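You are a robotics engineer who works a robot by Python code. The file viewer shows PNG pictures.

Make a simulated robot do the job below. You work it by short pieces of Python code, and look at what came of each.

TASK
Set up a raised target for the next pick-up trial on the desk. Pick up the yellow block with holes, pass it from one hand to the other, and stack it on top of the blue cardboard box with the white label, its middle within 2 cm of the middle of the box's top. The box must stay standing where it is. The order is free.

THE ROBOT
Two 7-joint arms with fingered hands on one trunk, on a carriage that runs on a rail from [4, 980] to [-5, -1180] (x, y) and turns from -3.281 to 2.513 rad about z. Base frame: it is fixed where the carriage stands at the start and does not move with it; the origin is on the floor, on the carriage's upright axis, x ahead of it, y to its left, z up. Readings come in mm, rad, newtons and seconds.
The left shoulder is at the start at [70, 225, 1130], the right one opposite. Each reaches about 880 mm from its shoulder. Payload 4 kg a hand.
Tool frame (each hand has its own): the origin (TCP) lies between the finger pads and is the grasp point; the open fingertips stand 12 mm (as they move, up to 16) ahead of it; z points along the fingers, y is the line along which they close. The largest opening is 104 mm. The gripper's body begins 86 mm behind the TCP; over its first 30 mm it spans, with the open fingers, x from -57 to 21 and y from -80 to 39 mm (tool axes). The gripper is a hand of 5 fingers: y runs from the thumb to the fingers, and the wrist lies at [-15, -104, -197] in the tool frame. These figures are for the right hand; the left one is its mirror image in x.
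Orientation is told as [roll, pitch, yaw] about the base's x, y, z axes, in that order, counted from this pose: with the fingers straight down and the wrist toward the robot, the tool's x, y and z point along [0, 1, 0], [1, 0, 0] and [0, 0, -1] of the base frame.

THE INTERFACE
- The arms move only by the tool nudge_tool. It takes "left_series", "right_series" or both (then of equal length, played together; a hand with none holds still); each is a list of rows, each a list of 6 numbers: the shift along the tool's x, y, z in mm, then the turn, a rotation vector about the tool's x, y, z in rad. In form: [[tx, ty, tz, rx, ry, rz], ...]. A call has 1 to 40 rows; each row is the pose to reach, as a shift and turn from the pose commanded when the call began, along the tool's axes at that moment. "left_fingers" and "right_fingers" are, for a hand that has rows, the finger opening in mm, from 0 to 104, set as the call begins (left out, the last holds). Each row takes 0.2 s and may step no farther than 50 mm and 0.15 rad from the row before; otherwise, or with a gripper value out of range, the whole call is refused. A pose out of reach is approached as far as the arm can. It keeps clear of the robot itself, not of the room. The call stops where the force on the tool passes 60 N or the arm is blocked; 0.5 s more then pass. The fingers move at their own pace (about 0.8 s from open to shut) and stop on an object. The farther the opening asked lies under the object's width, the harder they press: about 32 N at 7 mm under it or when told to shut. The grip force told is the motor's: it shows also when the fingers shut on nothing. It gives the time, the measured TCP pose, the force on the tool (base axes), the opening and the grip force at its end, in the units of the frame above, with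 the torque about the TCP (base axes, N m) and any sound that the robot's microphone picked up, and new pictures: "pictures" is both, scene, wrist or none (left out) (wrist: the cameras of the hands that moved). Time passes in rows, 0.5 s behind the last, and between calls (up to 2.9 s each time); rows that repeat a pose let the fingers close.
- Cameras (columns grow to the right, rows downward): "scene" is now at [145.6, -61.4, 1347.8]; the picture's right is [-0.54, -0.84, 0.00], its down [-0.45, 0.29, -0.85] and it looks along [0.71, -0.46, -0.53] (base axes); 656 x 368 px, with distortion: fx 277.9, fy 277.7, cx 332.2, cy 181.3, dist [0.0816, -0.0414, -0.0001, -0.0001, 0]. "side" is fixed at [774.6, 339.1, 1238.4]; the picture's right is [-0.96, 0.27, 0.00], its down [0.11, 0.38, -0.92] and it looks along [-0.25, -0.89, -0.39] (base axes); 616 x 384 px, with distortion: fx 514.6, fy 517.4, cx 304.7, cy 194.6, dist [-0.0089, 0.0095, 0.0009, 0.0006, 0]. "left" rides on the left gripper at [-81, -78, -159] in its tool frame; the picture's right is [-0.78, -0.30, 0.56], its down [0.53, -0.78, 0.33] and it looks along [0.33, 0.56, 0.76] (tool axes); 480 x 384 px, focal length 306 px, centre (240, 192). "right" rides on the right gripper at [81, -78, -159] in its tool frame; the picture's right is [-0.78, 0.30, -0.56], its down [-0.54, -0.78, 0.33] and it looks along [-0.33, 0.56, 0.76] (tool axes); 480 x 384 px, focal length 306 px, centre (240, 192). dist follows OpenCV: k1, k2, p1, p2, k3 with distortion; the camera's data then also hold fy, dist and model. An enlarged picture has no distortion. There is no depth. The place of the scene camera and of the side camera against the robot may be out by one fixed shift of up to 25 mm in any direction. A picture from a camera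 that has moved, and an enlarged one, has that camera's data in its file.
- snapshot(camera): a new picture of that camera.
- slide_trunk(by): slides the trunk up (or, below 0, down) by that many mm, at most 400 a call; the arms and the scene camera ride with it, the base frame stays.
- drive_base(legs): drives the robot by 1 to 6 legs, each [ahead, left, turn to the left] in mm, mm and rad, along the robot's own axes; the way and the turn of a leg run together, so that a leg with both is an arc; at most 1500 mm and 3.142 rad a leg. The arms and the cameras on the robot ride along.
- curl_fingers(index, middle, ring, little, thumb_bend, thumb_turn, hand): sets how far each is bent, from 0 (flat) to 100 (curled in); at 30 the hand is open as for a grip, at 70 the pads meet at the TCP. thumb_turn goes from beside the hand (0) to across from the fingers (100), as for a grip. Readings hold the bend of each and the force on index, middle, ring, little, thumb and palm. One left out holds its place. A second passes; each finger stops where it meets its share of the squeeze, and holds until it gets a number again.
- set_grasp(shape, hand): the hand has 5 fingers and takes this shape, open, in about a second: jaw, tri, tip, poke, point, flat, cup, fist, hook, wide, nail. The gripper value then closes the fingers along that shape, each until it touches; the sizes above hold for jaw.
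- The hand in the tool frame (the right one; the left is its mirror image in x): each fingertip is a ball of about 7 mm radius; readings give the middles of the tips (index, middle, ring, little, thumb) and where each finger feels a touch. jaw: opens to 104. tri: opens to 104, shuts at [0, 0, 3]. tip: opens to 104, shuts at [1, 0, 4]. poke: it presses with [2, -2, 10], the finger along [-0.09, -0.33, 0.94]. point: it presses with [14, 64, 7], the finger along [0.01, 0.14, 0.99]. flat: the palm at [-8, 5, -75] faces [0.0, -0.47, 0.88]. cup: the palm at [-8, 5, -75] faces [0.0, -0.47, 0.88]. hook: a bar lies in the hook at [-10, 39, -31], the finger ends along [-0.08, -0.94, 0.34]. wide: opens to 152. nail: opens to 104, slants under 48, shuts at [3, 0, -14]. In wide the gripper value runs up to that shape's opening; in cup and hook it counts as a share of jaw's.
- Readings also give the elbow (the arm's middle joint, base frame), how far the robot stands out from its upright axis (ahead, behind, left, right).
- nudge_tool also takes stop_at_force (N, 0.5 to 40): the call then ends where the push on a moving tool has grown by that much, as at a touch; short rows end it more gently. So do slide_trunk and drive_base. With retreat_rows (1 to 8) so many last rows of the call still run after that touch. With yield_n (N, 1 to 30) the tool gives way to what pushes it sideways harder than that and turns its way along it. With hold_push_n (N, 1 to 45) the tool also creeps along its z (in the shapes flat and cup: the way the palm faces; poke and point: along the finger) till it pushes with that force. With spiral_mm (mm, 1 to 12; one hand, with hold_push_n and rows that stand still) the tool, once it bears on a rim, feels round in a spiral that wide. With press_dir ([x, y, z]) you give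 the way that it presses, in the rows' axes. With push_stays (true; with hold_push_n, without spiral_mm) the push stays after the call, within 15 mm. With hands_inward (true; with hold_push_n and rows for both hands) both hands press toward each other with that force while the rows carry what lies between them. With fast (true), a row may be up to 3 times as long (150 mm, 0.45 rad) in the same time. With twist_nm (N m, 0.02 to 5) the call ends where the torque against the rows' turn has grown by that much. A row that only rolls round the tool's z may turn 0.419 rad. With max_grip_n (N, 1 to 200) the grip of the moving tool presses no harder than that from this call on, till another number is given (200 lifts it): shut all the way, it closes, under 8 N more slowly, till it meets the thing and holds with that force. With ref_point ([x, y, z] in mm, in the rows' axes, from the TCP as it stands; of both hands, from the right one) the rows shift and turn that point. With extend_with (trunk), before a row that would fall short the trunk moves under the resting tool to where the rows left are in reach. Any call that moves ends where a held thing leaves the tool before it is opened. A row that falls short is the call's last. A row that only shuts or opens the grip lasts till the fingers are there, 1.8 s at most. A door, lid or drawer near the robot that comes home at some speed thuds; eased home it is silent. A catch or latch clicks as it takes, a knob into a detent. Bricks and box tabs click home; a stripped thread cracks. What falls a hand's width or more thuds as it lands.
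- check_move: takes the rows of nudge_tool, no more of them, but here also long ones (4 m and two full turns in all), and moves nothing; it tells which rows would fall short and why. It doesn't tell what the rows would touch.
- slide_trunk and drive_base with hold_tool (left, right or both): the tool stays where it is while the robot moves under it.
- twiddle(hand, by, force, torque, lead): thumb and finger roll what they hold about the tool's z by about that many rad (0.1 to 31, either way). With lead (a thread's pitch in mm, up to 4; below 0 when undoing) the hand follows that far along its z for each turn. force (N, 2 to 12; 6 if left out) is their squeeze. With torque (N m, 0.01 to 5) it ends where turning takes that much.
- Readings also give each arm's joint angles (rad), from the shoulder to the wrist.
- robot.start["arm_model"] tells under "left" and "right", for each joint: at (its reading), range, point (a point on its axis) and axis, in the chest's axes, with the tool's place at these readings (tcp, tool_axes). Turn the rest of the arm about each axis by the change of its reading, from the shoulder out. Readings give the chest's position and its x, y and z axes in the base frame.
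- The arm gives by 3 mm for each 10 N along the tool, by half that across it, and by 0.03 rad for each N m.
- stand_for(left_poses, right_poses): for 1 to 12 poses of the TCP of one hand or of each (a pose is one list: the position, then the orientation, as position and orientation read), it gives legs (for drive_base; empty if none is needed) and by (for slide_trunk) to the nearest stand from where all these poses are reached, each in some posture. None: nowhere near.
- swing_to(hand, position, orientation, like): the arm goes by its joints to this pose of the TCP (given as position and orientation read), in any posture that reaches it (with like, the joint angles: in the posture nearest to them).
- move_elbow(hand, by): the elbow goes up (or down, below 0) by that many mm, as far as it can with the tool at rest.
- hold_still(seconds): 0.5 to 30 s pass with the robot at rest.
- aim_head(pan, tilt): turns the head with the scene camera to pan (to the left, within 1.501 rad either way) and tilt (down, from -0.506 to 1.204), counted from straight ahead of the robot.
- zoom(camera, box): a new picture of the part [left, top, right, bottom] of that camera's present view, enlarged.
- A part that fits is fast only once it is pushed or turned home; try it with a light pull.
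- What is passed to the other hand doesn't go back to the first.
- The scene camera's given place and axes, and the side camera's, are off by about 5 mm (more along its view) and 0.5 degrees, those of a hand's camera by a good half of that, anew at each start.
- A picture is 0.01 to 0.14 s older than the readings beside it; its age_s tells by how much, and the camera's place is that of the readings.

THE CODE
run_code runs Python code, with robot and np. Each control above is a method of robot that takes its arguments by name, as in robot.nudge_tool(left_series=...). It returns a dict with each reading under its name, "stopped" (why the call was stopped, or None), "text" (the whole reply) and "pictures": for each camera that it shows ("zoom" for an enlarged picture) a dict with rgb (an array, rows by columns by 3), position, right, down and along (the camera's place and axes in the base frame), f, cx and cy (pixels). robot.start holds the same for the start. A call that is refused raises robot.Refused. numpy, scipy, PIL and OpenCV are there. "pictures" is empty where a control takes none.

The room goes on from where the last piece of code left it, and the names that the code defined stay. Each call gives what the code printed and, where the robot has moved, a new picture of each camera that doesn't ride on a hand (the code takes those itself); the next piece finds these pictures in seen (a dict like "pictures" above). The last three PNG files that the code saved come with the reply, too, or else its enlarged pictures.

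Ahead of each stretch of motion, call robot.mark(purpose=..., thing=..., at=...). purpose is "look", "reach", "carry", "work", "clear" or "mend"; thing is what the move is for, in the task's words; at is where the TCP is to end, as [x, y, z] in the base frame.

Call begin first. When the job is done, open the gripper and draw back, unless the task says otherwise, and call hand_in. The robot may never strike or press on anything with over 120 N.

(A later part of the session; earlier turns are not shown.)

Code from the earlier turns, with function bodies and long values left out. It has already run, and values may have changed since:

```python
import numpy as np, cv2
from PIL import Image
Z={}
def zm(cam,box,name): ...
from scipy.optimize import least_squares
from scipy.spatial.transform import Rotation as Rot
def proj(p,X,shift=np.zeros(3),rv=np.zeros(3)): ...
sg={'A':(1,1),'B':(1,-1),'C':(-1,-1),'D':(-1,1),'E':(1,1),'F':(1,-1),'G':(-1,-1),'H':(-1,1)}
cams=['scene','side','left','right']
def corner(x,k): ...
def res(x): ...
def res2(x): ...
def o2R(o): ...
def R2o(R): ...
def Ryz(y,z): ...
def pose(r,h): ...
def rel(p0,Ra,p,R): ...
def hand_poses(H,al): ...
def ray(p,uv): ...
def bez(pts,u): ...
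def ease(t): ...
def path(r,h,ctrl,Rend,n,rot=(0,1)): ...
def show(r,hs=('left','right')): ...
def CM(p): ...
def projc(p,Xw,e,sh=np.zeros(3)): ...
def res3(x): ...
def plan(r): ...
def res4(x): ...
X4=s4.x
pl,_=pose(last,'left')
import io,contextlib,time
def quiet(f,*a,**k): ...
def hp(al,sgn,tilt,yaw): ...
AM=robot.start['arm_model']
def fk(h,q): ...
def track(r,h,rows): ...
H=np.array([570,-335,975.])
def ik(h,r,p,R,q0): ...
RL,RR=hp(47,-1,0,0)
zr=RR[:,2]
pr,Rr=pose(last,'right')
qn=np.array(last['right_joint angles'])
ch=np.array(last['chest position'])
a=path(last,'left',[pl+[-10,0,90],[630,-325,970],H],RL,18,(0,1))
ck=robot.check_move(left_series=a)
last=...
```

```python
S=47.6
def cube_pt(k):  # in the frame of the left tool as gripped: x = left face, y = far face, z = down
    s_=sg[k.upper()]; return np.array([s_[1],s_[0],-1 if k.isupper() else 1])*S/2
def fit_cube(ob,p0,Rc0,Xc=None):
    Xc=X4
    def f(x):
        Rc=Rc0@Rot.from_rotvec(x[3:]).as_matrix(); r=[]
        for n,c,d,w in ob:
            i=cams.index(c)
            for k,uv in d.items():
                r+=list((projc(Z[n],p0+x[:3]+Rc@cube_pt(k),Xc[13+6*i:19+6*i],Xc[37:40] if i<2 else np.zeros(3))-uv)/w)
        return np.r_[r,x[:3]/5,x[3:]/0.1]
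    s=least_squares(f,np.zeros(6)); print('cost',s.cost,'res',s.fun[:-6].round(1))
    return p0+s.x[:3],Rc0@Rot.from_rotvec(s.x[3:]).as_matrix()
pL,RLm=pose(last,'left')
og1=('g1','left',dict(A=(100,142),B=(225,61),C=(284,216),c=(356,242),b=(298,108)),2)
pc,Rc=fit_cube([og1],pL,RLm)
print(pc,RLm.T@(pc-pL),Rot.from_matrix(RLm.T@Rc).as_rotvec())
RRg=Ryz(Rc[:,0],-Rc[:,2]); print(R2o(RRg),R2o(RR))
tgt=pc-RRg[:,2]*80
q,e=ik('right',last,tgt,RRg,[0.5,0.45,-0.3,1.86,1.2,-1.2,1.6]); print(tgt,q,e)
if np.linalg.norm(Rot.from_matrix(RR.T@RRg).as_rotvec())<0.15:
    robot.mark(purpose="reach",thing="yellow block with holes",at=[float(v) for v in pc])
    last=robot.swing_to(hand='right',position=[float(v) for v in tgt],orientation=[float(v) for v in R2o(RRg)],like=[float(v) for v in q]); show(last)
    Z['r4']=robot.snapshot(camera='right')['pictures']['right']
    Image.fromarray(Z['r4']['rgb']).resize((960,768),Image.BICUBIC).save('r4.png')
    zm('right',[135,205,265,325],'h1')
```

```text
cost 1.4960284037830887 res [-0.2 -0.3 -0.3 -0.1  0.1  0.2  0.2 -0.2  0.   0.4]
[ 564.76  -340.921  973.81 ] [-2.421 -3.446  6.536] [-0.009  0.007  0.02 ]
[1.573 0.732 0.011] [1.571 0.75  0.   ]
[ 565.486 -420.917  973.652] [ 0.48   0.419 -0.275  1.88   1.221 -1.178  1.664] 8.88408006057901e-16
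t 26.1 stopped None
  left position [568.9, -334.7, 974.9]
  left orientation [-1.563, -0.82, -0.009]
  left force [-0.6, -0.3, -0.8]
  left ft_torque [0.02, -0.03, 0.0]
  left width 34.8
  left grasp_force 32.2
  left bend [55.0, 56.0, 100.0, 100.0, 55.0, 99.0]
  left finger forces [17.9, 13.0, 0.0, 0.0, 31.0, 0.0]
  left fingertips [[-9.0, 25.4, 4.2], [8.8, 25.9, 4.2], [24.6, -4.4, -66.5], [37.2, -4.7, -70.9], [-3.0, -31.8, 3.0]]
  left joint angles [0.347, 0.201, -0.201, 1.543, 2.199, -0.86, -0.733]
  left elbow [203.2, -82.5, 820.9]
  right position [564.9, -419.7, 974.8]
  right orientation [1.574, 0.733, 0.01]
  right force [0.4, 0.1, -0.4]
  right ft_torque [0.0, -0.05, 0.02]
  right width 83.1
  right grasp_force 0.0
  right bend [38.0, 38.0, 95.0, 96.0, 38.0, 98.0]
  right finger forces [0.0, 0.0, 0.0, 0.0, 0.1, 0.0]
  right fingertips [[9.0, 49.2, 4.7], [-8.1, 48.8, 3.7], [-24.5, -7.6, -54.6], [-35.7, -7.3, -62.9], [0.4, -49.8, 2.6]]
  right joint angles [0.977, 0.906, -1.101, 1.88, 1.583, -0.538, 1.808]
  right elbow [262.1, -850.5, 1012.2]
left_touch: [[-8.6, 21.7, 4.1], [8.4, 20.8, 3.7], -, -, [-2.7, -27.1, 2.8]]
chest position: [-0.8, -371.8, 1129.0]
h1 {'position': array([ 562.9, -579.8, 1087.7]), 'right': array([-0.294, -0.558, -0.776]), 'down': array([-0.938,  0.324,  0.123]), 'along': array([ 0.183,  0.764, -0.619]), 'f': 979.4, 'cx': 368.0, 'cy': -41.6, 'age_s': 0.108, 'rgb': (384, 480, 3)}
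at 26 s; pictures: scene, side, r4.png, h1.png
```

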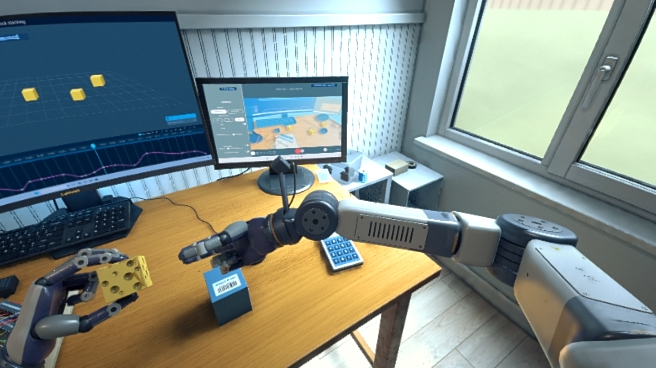

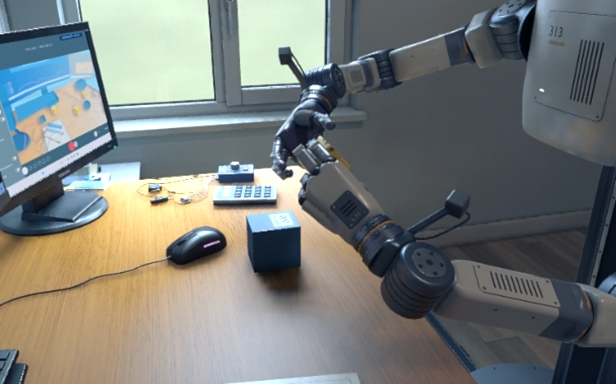

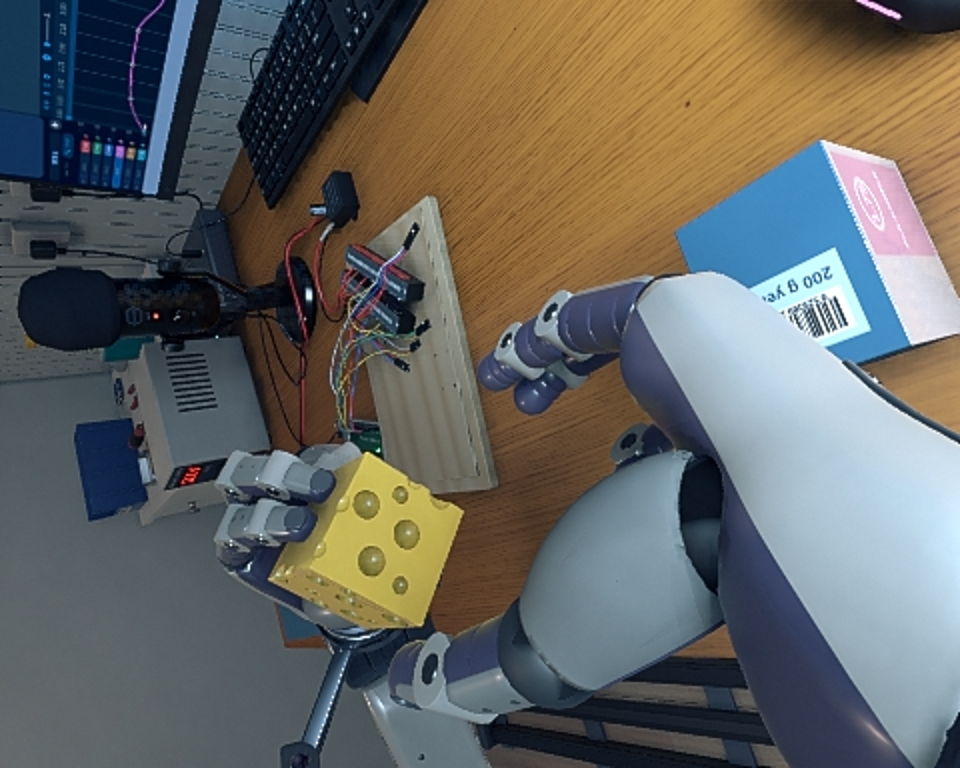

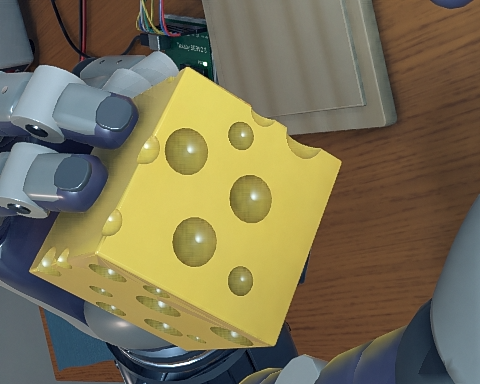

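```python
oh1=('h1','right',dict(b=(100,253),a=(190,67),d=(341,161),c=(275,346),B=(29,272)),2)
pc2,Rc2=fit_cube([oh1],pc,Rc)
pL,RLm=pose(last,'left')
print(pc2,RLm.T@(pc2-pL),Rot.from_matrix(RLm.T@Rc2).as_rotvec())
RRg=Ryz(Rc2[:,0],-Rc2[:,2])
pt=(0.7*pc2+0.3*pc)-RRg[:,2]*5+RRg[:,1]*1.0
if np.linalg.norm(pc2-pc)<9 and np.linalg.norm(Rot.from_matrix(Rc.T@Rc2).as_rotvec())<0.25:
    rows=path(last,'right',[pt-RRg[:,2]*35,pt],RRg,4,(0,0.6))
    ck=robot.check_move(right_series=rows); print(ck['text'])
    if 'every row is in reach' in ck['text']:
        robot.mark(purpose="reach",thing="yellow block with holes",at=[float(v) for v in pt])
        last=robot.nudge_tool(right_series=rows,right_fingers=72); show(last)
        if last['stopped'] is None and np.linalg.norm(last['right_force'])<5 and last['left_finger forces'][4]>5:
            last=robot.nudge_tool(right_series=[[0]*6],right_fingers=0,max_grip_n=24,pictures='wrist'); show(last)
        zm('right',[130,160,310,340],'i1'); zm('left',[170,160,350,340],'i2'); zm('scene',[60,220,200,335],'i3')
```

```text
cost 0.8205139962780297 res [-0.2  0.  -0.2  0.2  0.1  0.5  0.5 -0.4 -0.1 -0.3]
[ 562.508 -341.185  977.023] [-6.13  -2.769  6.495] [0.016 0.012 0.008]
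right max step 21.9 0.014
every row is in reach
right fingertips at the last pose, as now bent (base frame): [[607.0, -343.0, 948.0], [595.0, -342.0, 935.0], [542.0, -402.0, 959.0], [534.0, -409.0, 951.0], [528.0, -345.0, 1008.0]]
t 27.4 stopped None
  left position [568.9, -334.7, 974.9]
  left orientation [-1.563, -0.82, -0.009]
  left force [0.9, -0.5, 0.5]
  left ft_torque [-0.01, 0.01, -0.01]
  left width 34.8
  left grasp_force 32.0
  left bend [56.0, 56.0, 100.0, 100.0, 55.0, 99.0]
  left finger forces [17.2, 14.5, 0.1, 0.0, 31.8, 0.0]
  left fingertips [[-9.0, 25.4, 4.2], [8.8, 25.9, 4.2], [24.6, -4.4, -66.5], [37.2, -4.7, -70.9], [-2.3, -31.0, 3.1]]
  left joint angles [0.347, 0.201, -0.201, 1.541, 2.199, -0.86, -0.733]
  left elbow [203.2, -82.5, 820.9]
  right position [563.7, -345.9, 972.8]
  right orientation [1.605, 0.745, 0.022]
  right force [0.7, 0.3, -0.1]
  right ft_torque [0.0, -0.01, 0.0]
  right width 72.3
  right grasp_force 0.1
  right bend [42.0, 42.0, 95.0, 96.0, 42.0, 99.0]
  right finger forces [0.0, 0.0, 0.1, 0.0, 0.0, 0.0]
  right fingertips [[8.9, 43.0, 4.4], [-8.5, 43.3, 4.6], [-24.7, -7.5, -55.4], [-35.7, -7.3, -62.9], [-0.3, -44.1, 2.9]]
  right joint angles [1.004, 0.733, -1.157, 1.874, 1.246, -0.529, 2.147]
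  right elbow [301.0, -806.5, 993.2]
left_touch: [[-9.3, 22.6, 4.4], [8.7, 21.6, 4.6], -, -, [-1.8, -27.2, 3.6]]
chest position: [-0.9, -371.9, 1129.4]
t 29.4 stopped None
  left position [568.8, -334.8, 974.9]
  left orientation [-1.563, -0.82, -0.009]
  left force [-0.6, -0.4, -1.1]
  left ft_torque [0.01, 0.0, 0.01]
  left width 34.7
  left grasp_force 31.9
  left bend [56.0, 56.0, 100.0, 100.0, 55.0, 100.0]
  left finger forces [16.3, 15.3, 0.0, 0.0, 32.2, 0.0]
  left fingertips [[-9.0, 25.4, 4.2], [8.8, 25.9, 4.2], [24.6, -4.4, -66.5], [37.2, -4.7, -70.9], [-1.3, -30.4, 2.8]]
  left joint angles [0.347, 0.201, -0.201, 1.541, 2.199, -0.86, -0.733]
  left elbow [203.2, -82.5, 820.9]
  right position [563.5, -346.1, 972.5]
  right orientation [1.604, 0.744, 0.021]
  right force [0.5, -0.4, -1.0]
  right ft_torque [-0.03, 0.0, 0.0]
  right width 39.5
  right grasp_force 24.1
  right bend [55.0, 55.0, 99.0, 100.0, 55.0, 100.0]
  right finger forces [11.5, 11.4, 0.1, 0.0, 22.6, 0.2]
  right fingertips [[8.1, 26.6, 4.3], [-7.7, 27.1, 3.6], [-25.6, -6.4, -60.9], [-35.9, -6.9, -67.1], [0.2, -31.4, 3.3]]
  right joint angles [1.002, 0.733, -1.155, 1.876, 1.244, -0.529, 2.147]
  right elbow [301.0, -806.5, 993.2]
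left_touch: [[-9.1, 22.3, 4.5], [8.8, 22.5, 3.7], -, -, [-0.9, -26.6, 2.6]]
right_touch: [[8.1, 23.3, 3.7], [-7.0, 23.5, 4.2], -, -, [0.4, -26.3, 2.9]]
chest position: [-0.9, -371.9, 1129.4]
i1 {'position': array([ 561.3, -509.2, 1080.6]), 'right': array([-0.309, -0.536, -0.786]), 'down': array([-0.933,  0.329,  0.142]), 'along': array([ 0.183,  0.777, -0.602]), 'f': 653.0, 'cx': 282.7, 'cy': 68.3, 'age_s': 0.103, 'rgb': (384, 480, 3)}
i2 {'position': array([ 457.4, -176.3,  973.4]), 'right': array([-0.771, -0.555,  0.311]), 'down': array([-0.141, -0.328, -0.934]), 'along': array([ 0.621, -0.764,  0.175]), 'f': 653.0, 'cx': 197.3, 'cy': 68.3, 'age_s': 0.118, 'rgb': (384, 480, 3)}
i3 {'position': array([ 144.4, -432. , 1347.1]), 'right': array([-0.538, -0.843,  0.   ]), 'down': array([-0.45 ,  0.287, -0.845]), 'along': array([ 0.713, -0.455, -0.534]), 'f': 925.6, 'cx': 977.8, 'cy': -124.1, 'age_s': 0.132, 'rgb': (373, 656, 3)}
at 29 s; pictures: scene, side, i1.png, i2.png, i3.png
```

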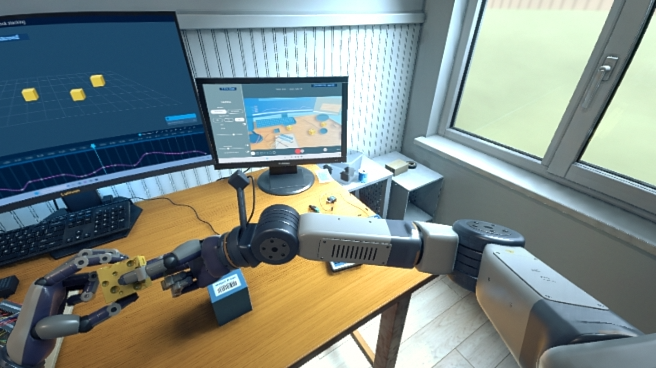

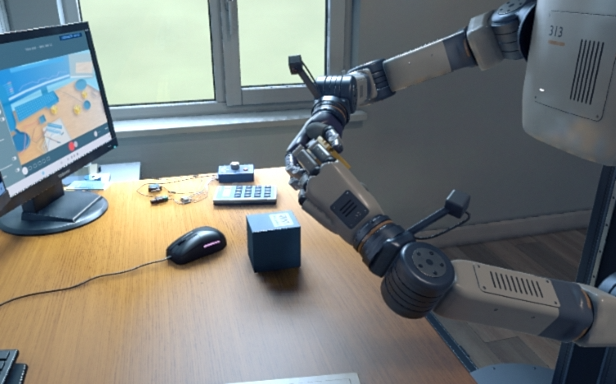

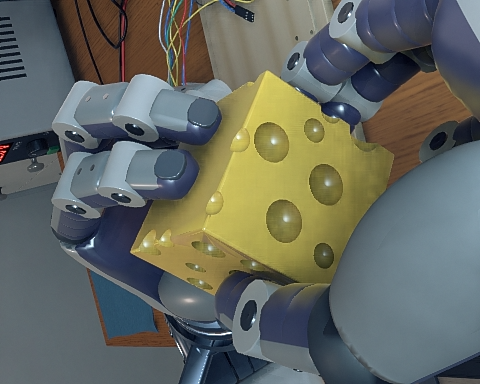

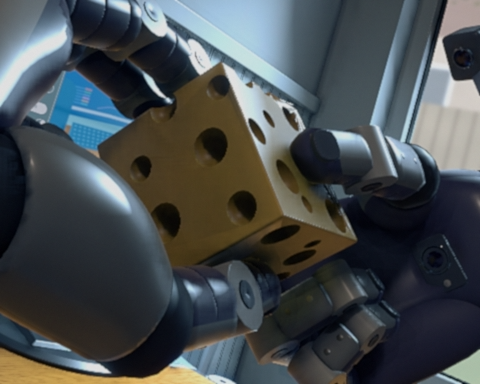

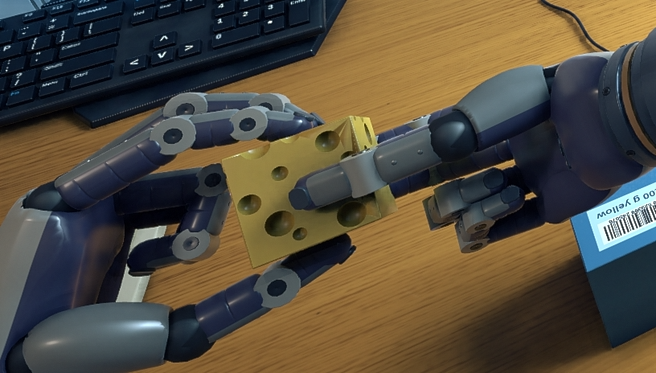

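```python
pL,RLm=pose(last,'left')
end=pL-RLm[:,2]*130+[0,0,15]
robot.mark(purpose="clear",thing="yellow block with holes",at=[float(v) for v in end])
rows=[[0.]*6]+path(last,'left',[pL-RLm[:,2]*70,end],RLm,6)
last=robot.nudge_tool(left_series=rows,left_fingers=85); show(last)
zm('right',[130,160,310,340],'j1'); zm('scene',[60,220,200,335],'j2')
pR,RRm=pose(last,'right')
Rp=o2R([0,0,-0.005])
rows=path(last,'right',[[600,-420,985],[615,-466,950],[615,-466,895]],Rp,17,(0,0.92))
print(robot.check_move(right_series=rows+[rel(pR,RRm,[615,-466,856],Rp)])['text'])
Q,P=track(last,'right',rows); print(Q[::4].round(2),P.round())
```

```text
left max step 26.7 0.0
t 32.0 stopped None
  left position [567.4, -205.0, 991.7]
  left orientation [-1.562, -0.82, -0.009]
  left force [0.5, 0.1, 0.8]
  left ft_torque [0.02, 0.01, 0.0]
  left width 84.0
  left grasp_force 0.0
  left bend [37.0, 37.0, 95.0, 96.0, 39.0, 98.0]
  left finger forces [0.1, 0.0, 0.0, 0.1, 0.0, 0.0]
  left fingertips [[-9.3, 50.1, 3.6], [8.9, 50.2, 4.6], [25.1, -6.6, -55.2], [36.3, -9.6, -62.5], [0.5, -49.8, 3.3]]
  left joint angles [0.349, 0.384, -0.024, 1.492, 2.327, -1.047, -0.651]
  left elbow [193.4, -19.5, 838.9]
  right position [563.6, -346.0, 972.3]
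  right orientation [1.604, 0.744, 0.021]
  right force [0.5, -0.8, 0.1]
  right ft_torque [-0.01, -0.01, 0.01]
  right width 38.5
  right grasp_force 24.6
  right bend [55.0, 55.0, 100.0, 100.0, 55.0, 100.0]
  right finger forces [11.6, 11.2, 0.0, 0.0, 22.6, 0.1]
  right fingertips [[8.7, 26.5, 4.5], [-7.7, 27.1, 3.6], [-24.5, -4.7, -64.5], [-37.2, -5.0, -71.7], [0.2, -31.4, 3.3]]
  right joint angles [1.002, 0.733, -1.155, 1.876, 1.246, -0.529, 2.147]
  right elbow [301.0, -806.5, 993.2]
right_touch: [[8.7, 21.6, 4.2], [-8.1, 21.8, 4.4], -, -, [0.4, -26.5, 3.2]]
chest position: [-0.8, -371.6, 1129.3]
j1 {'position': array([ 561.4, -509.1, 1080.5]), 'right': array([-0.309, -0.536, -0.785]), 'down': array([-0.933,  0.33 ,  0.142]), 'along': array([ 0.182,  0.777, -0.602]), 'f': 653.0, 'cx': 282.7, 'cy': 68.3, 'age_s': 0.111, 'rgb': (384, 480, 3)}
j2 {'position': array([ 144.4, -431.7, 1347.1]), 'right': array([-0.538, -0.843,  0.   ]), 'down': array([-0.45 ,  0.287, -0.845]), 'along': array([ 0.713, -0.455, -0.534]), 'f': 925.6, 'cx': 977.8, 'cy': -124.1, 'age_s': 0.106, 'rgb': (373, 656, 3)}
right max step 12.9 0.138
every row is in reach
right fingertips at the last pose, as now bent (base frame): [[643.0, -459.0, 854.0], [643.0, -476.0, 854.0], [610.0, -492.0, 923.0], [610.0, -504.0, 929.0], [585.0, -467.0, 855.0]]
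[[ 1.    0.73 -1.16  1.88  1.25 -0.53  2.15]
 [ 1.19  0.75 -1.21  1.81  1.38 -0.77  1.85]
 [ 1.39  0.72 -1.31  1.73  1.33 -1.06  1.53]
 [ 1.5   0.65 -1.46  1.72  1.12 -1.22  1.32]
 [ 1.52  0.58 -1.59  1.74  0.91 -1.29  1.26]] [[  69. -527. 1129.]
 [  69. -597. 1129.]
 [ 154. -653. 1124.]
 [ 363. -767. 1111.]
 [ 423. -682. 1104.]
 [ 511. -483. 1093.]
 [ 544. -484. 1049.]]
at 32 s; pictures: scene, side, j1.png, j2.png
```

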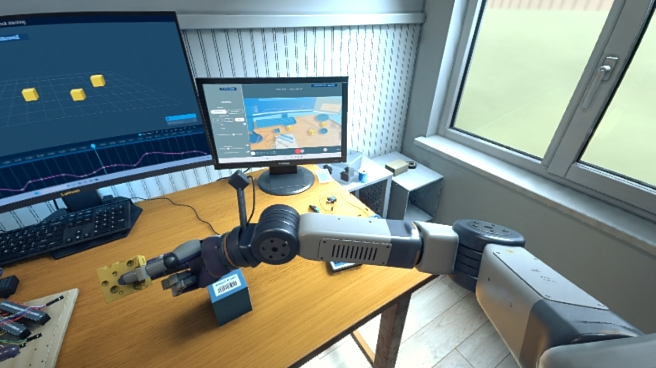

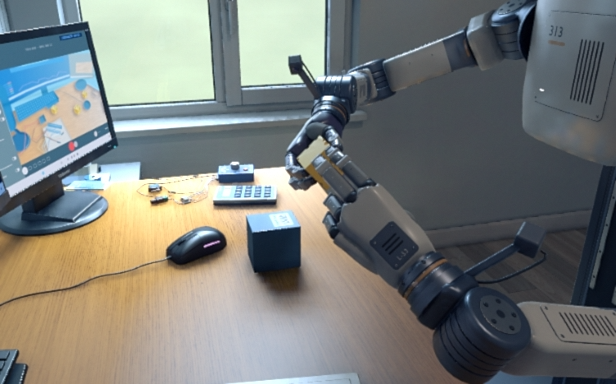

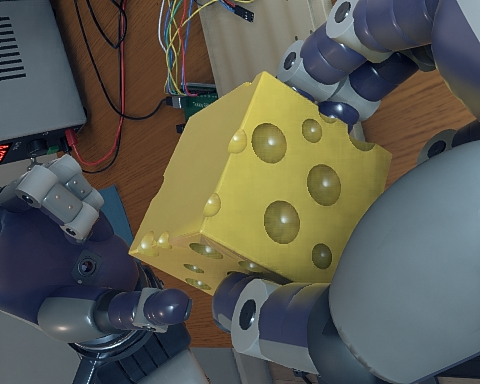

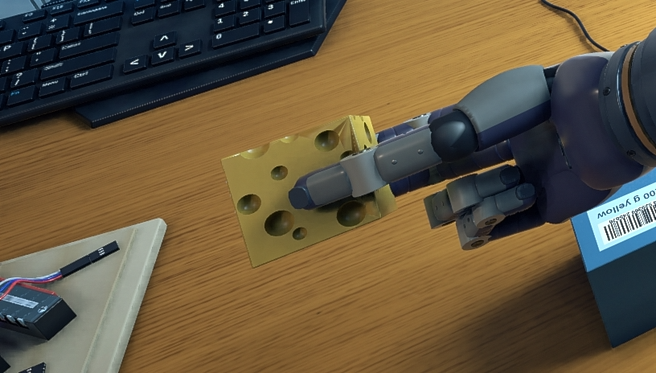

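```python
oj1=('j1','right',dict(b=(201,234),a=(264,71),d=(392,153),B=(129,251)),2)
oj2=('j2','scene',dict(B=(221,158),C=(253,267),b=(346,116)),3)
pc3,Rc3=fit_cube([oj1,oj2],pc2,Rc2)
pR,RRm=pose(last,'right')
Rq=Ryz(Rc3[:,0],-Rc3[:,2])
offR=RRm.T@(pc3-pR); dR=RRm.T@Rq; print(offR,Rot.from_matrix(dR).as_rotvec())
top=np.array([616.0,-467.0,830.5])
Rp=o2R([0,0,-0.005])@dR.T
pp=top+[0,0,S/2]-Rp@offR; print(pp,R2o(Rp))
robot.mark(purpose="carry",thing="yellow block with holes",at=[float(v) for v in pp])
rows=path(last,'right',[[600,-420,985],pp+[0,0,85],pp+[0,0,22]],Rp,18,(0,0.92))
ck=robot.check_move(right_series=rows); print(ck['text'])
if 'every row is in reach' in ck['text'] and np.linalg.norm(offR)<15:
    last=robot.nudge_tool(right_series=rows,pictures='wrist'); show(last,['right'])
    zm('right',[110,150,350,384],'k1'); zm('scene',[180,215,285,330],'k2'); zm('side',[220,150,330,280],'k3')
```

```text
cost 4.024528077795078 res [-0.6 -0.2 -0.2  0.7 -1.   0.3  0.3 -0.7  0.9  0.8  0.3  0.2  1.6  0.7]
[ 0.996 -0.487  6.415] [-0.046 -0.006 -0.022]
[ 616.751 -468.051  860.681] [ 0.005  0.046 -0.027]
right max step 12.9 0.128
every row is in reach
right fingertips at the last pose, as now bent (base frame): [[644.0, -461.0, 879.0], [644.0, -478.0, 879.0], [614.0, -495.0, 950.0], [614.0, -507.0, 955.0], [586.0, -469.0, 883.0]]
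t 36.1 stopped None
  right position [617.7, -469.5, 884.5]
  right orientation [0.009, 0.046, -0.031]
  right force [0.2, -1.1, 0.2]
  right ft_torque [-0.03, -0.01, 0.0]
  right width 37.6
  right grasp_force 23.8
  right bend [54.0, 55.0, 100.0, 100.0, 55.0, 100.0]
  right finger forces [11.9, 12.0, 0.0, 0.1, 23.8, 0.0]
  right fingertips [[8.9, 26.7, 4.1], [-7.7, 27.1, 3.6], [-24.4, -4.0, -64.8], [-37.2, -5.0, -71.7], [-0.8, -29.8, 2.7]]
  right joint angles [1.492, 0.574, -1.59, 1.689, 0.934, -1.286, 1.253]
  right elbow [365.6, -762.8, 1105.3]
right_touch: [[7.8, 22.5, 4.7], [-8.1, 22.8, 4.0], -, -, [0.4, -25.1, 3.4]]
chest position: [-0.9, -371.8, 1128.5]
k1 {'position': array([ 548.7, -387.3, 1046.7]), 'right': array([ 0.298, -0.789,  0.537]), 'down': array([-0.807, -0.509, -0.301]), 'along': array([ 0.51 , -0.343, -0.788]), 'f': 502.3, 'cx': 256.4, 'cy': 68.9, 'age_s': 0.13, 'rgb': (384, 480, 3)}
k2 {'position': array([ 144.3, -431.9, 1346.3]), 'right': array([-0.538, -0.843,  0.   ]), 'down': array([-0.45 ,  0.287, -0.845]), 'along': array([ 0.713, -0.455, -0.534]), 'f': 919.6, 'cx': 651.0, 'cy': -109.4, 'age_s': 0.125, 'rgb': (373, 656, 3)}
k3 {'position': array([ 774.6,  339.1, 1238.4]), 'right': array([-0.963,  0.268,  0.   ]), 'down': array([ 0.105,  0.377, -0.92 ]), 'along': array([-0.247, -0.886, -0.392]), 'f': 1531.2, 'cx': 396.3, 'cy': 132.1, 'age_s': 0.115, 'rgb': (385, 616, 3)}
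at 36 s; pictures: scene, side, k1.png, k2.png, k3.png
```

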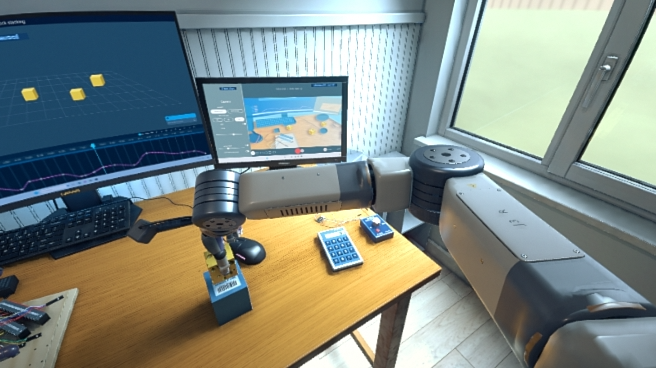

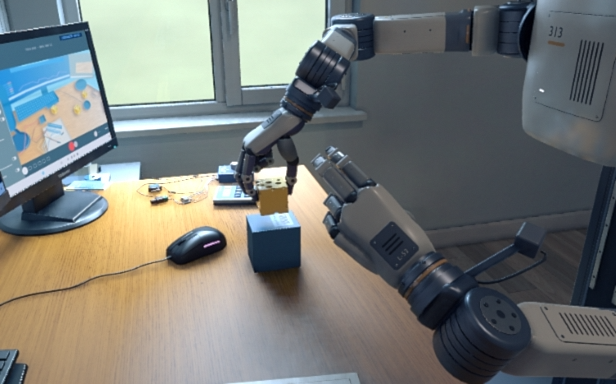

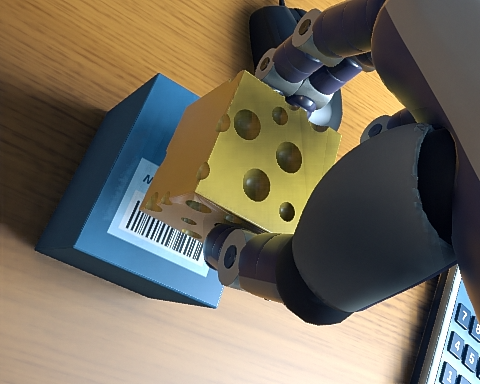

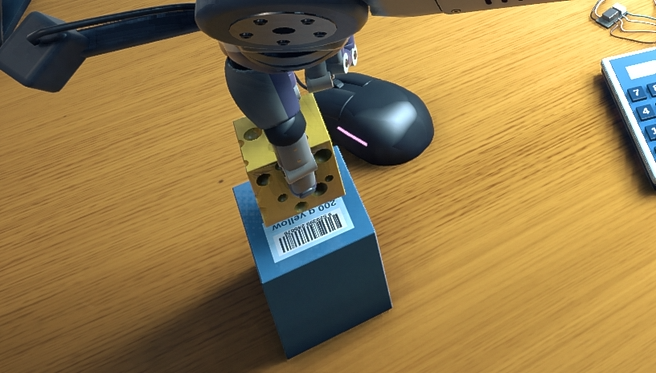

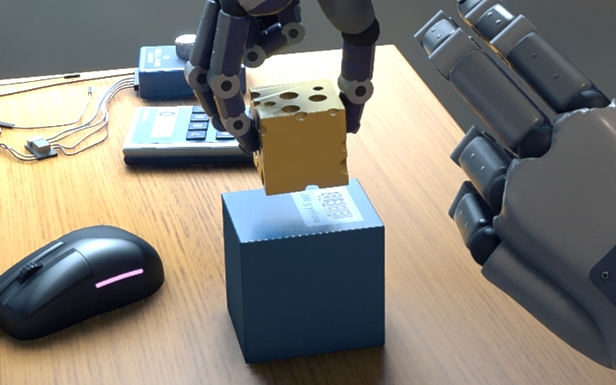

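```python
pR,RRm=pose(last,'right')
ok1=('k1','right',dict(b=(195,193),a=(245,70),d=(341,136),B=(139,207)),1.5)
ok3=('k3','side',dict(a=(258,118),b=(345,107),c=(331,79),d=(251,88),A=(266,196),B=(349,185)),1.5)
pc4,Rc4=fit_cube([ok1,ok3],pR+RRm@offR,RRm@dR@Rq.T@Rc3)
Rq4=Ryz(Rc4[:,0],-Rc4[:,2]); print(pc4,R2o(Rq4),RRm.T@(pc4-pR))
for k,uv in dict(E=(159,73),H=(74,249),h=(34,250),G=(217,308)).items(): print(k,uv,projc(Z['k1'],corner(X4,k),X4[31:37]))
for k,uv in dict(E=(240,242),H=(384,225),F=(222,193),G=(358,179)).items(): print(k,uv,projc(Z['k3'],corner(X4,k),X4[19:25],X4[37:40]))
off4=RRm.T@(pc4-pR); d4=RRm.T@Rq4
top=np.array([615.5,-466.6,830.5])
Rp=o2R([0,0,-0.005])@d4.T
pp=top+[0,0,S/2]-Rp@off4; print(pp,R2o(Rp))
if np.linalg.norm(pp[:2]-pR[:2])<10:
    robot.mark(purpose="carry",thing="yellow block with holes",at=[float(v) for v in pp])
    rows=[rel(pR,RRm,pp+[0,0,dz],Rp) for dz in (12,6,3,0,-2,-4,-6,-8)]
    last=robot.nudge_tool(right_series=rows,stop_at_force=2.5,pictures='wrist'); show(last,['right'])
    zm('side',[220,160,330,280],'m1')
```

```text
cost 7.11262656256958 res [-0.4 -1.1 -0.   0.9 -0.6  0.8 -0.6  0.6  1.7 -0.7 -0.3  0.4 -1.5 -0.  -1.5 -0.3 -0.2 -1.  -0.8 -0.3]
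[ 615.611 -468.542  876.461] [ 0.003  0.028 -0.042] [ 0.819 -1.746  8.136]
E (159, 73) [157.32   72.489]
H (74, 249) [ 71.127 245.405]
h (34, 250) [ 33.728 249.1  ]
G (217, 308) [214.856 307.191]
E (240, 242) [240.899 242.57 ]
H (384, 225) [384.675 225.557]
F (222, 193) [221.412 193.003]
G (358, 179) [356.259 178.158]
[ 617.398 -467.453  862.398] [0.005 0.018 0.006]
t 38.2 stopped stopped in row 7 (right hand): the force on the tool changed by as much as was asked; the commanded pose now lies on the row's line, as far along as the tool got
  right position [616.6, -467.5, 861.1]
  right orientation [0.003, 0.016, 0.006]
  right force [0.9, -0.2, 0.3]
  right ft_torque [0.01, -0.04, 0.0]
  right width 37.1
  right grasp_force 23.9
  right bend [54.0, 54.0, 100.0, 100.0, 58.0, 100.0]
  right finger forces [11.8, 12.0, 0.0, 0.0, 23.6, 0.0]
  right fingertips [[8.9, 26.7, 4.1], [-9.1, 26.4, 4.1], [-24.4, -4.0, -64.8], [-37.2, -5.0, -71.7], [-1.3, -29.4, 3.0]]
  right joint angles [1.45, 0.576, -1.607, 1.7, 0.862, -1.241, 1.258]
  right elbow [362.7, -763.1, 1092.0]
right_touch: [[7.9, 23.3, 3.9], [-9.3, 22.3, 4.6], -, -, [-2.0, -24.4, 2.7]]
chest position: [-1.0, -371.8, 1128.5]
m1 {'position': array([ 774.6,  339.1, 1238.4]), 'right': array([-0.963,  0.268,  0.   ]), 'down': array([ 0.105,  0.377, -0.92 ]), 'along': array([-0.247, -0.886, -0.392]), 'f': 1659.4, 'cx': 403.7, 'cy': 110.9, 'age_s': 0.131, 'rgb': (385, 616, 3)}
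at 38 s; pictures: scene, side, m1.png
```

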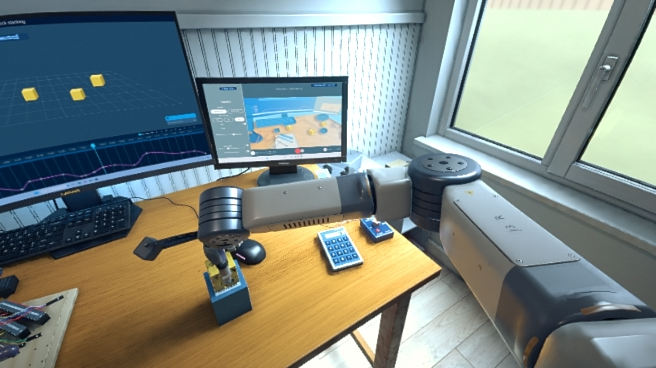

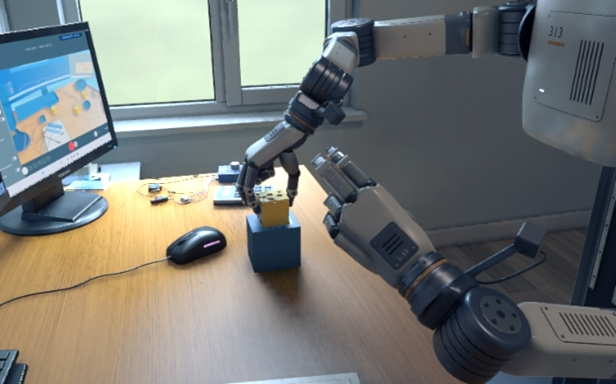

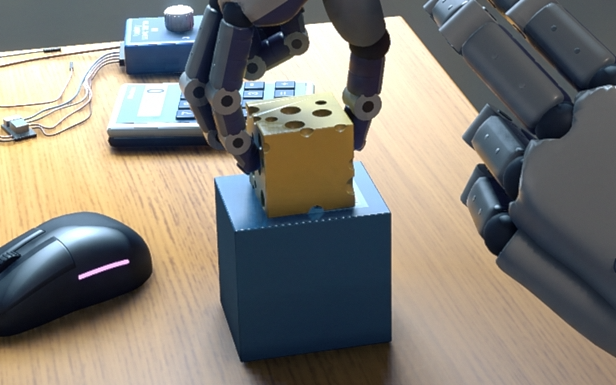

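```python
pR,RRm=pose(last,'right')
end=pR+[-25,-25,150]
robot.mark(purpose="clear",thing="yellow block with holes",at=[float(v) for v in end])
rows=[[0.]*6]+path(last,'right',[pR+[0,0,70],pR+[0,0,110],end],RRm,7)
last=robot.nudge_tool(right_series=rows,right_fingers=85,pictures='wrist'); show(last,['right']); print([l for l in last['text'].split('\n') if 'heard' in l])
zm('side',[225,180,325,280],'n1'); zm('scene',[185,235,275,330],'n2'); zm('right',[100,160,290,340],'n3')
```

```text
right max step 28.1 0.0
t 41.3 stopped None
  right position [592.0, -492.7, 1012.7]
  right orientation [0.002, 0.016, 0.006]
  right force [-0.1, -0.2, 0.2]
  right ft_torque [-0.04, 0.0, 0.01]
  right width 85.5
  right grasp_force 0.1
  right bend [37.0, 37.0, 95.0, 96.0, 37.0, 98.0]
  right finger forces [0.1, 0.0, 0.0, 0.1, 0.0, 0.0]
  right fingertips [[9.4, 48.8, 3.7], [-8.8, 49.2, 3.6], [-24.5, -6.3, -55.3], [-35.9, -9.0, -61.5], [-0.2, -49.8, 3.4]]
  right joint angles [1.688, 0.672, -1.47, 1.815, 1.131, -1.452, 1.148]
  right elbow [344.4, -793.7, 1160.6]
chest position: [-2.6, -371.0, 1128.0]
[]
n1 {'position': array([ 774.6,  339.1, 1238.4]), 'right': array([-0.963,  0.268,  0.   ]), 'down': array([ 0.105,  0.377, -0.92 ]), 'along': array([-0.247, -0.886, -0.392]), 'f': 1991.6, 'cx': 422.8, 'cy': 56.0, 'age_s': 0.12, 'rgb': (385, 616, 3)}
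n2 {'position': array([ 144.6, -431.9, 1345.6]), 'right': array([-0.538, -0.843,  0.   ]), 'down': array([-0.45 ,  0.287, -0.845]), 'along': array([ 0.713, -0.455, -0.534]), 'f': 1114.1, 'cx': 729.0, 'cy': -211.0, 'age_s': 0.13, 'rgb': (373, 656, 3)}
n3 {'position': array([ 515.4, -412.1, 1174.5]), 'right': array([ 0.309, -0.775,  0.55 ]), 'down': array([-0.78 , -0.538, -0.32 ]), 'along': array([ 0.544, -0.33 , -0.771]), 'f': 653.0, 'cx': 336.0, 'cy': 68.3, 'age_s': 0.135, 'rgb': (384, 480, 3)}
at 41 s; pictures: scene, side, n1.png, n2.png, n3.png
```

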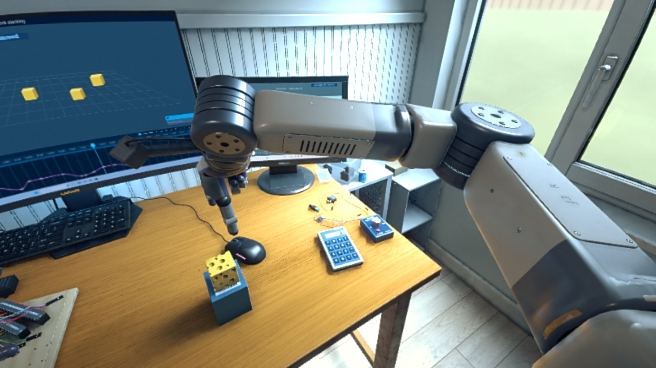

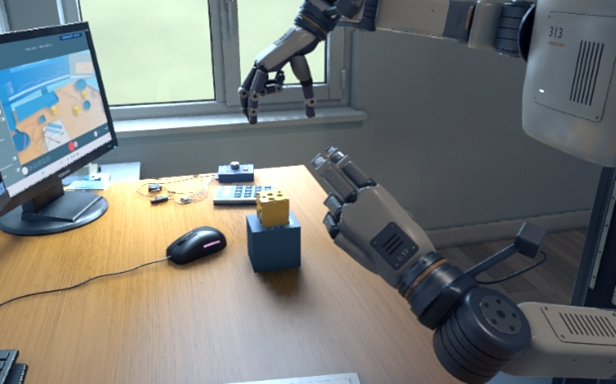

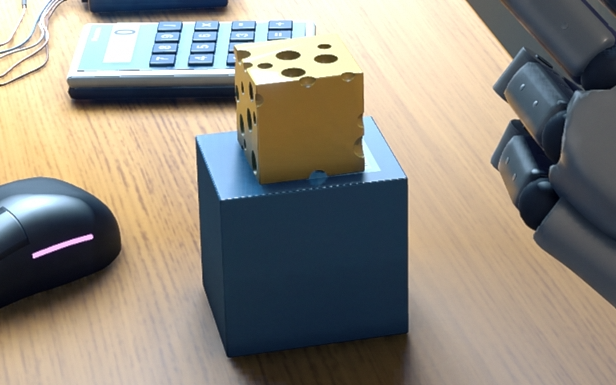

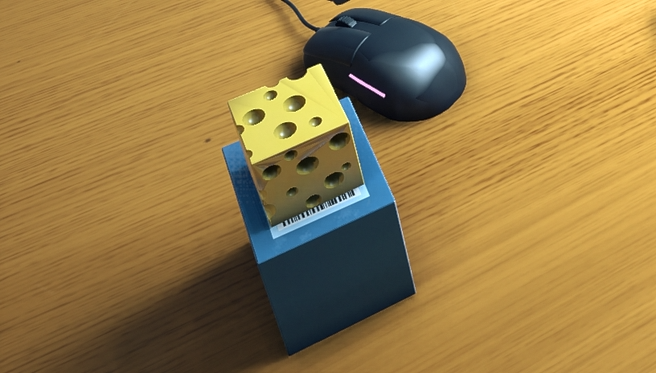

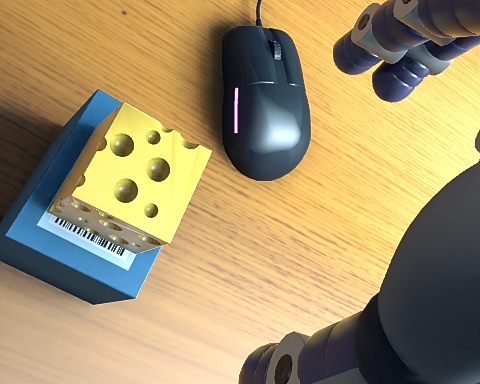

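```python
fin=[('n1','side',dict(a=(253,86),b=(364,72),c=(340,37),d=(235,46),A=(261,184),B=(365,170)),dict(E=(220,200),F=(195,135),G=(372,116),H=(408,177),e=(227,357),h=(408,332))),
('n2','scene',dict(a=(228,99),d=(320,63),c=(348,123),b=(252,165),C=(364,184),B=(272,226)),dict(E=(222,147),F=(348,97),G=(395,201),H=(259,263),h=(289,355),g=(415,293))),
('n3','right',dict(a=(124,102),d=(212,151),c=(169,244),b=(71,196)),dict(E=(99,89),H=(5,235),G=(135,298)))]
def ff(x):
    r=[];Rc=Ryz(o2R([0,0,x[3]])[:,0],[0,0,1]); y=X4.copy(); y[7:10]=x[4:7]
    Rt=o2R([0,0,x[3]]); Rc=np.c_[Rt[:,1],Rt[:,0],-Rt[:,2]]
    for n,c,d1,d2 in fin:
        i=cams.index(c);e=X4[13+6*i:19+6*i];sh=X4[37:40] if i<2 else np.zeros(3)
        for k,uv in d1.items(): r+=list(projc(Z[n],x[:3]+Rc@cube_pt(k),e,sh)-uv)
        for k,uv in d2.items(): r+=list(projc(Z[n],corner(y,k),e,sh)-uv)
    return np.array(r)
s=least_squares(ff,[615,-467,854,0,615,-467,0]); x=s.x
print('block',x[:4],'box',x[4:],'box at start',X4[7:10],'offset mm',np.hypot(*(x[:2]-x[4:6])).round(1),'rms px',np.sqrt(np.mean(s.fun**2)).round(1))
```

```text
block [ 614.943 -467.068  854.114    0.015] box [ 614.981 -467.174   -0.006] box at start [ 615.222 -466.366   -0.005] offset mm 0.1 rms px 1.8
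at 41 s; pictures: none, as the robot has not moved
```

Request:
hand_in()

```text
Handed in.
```

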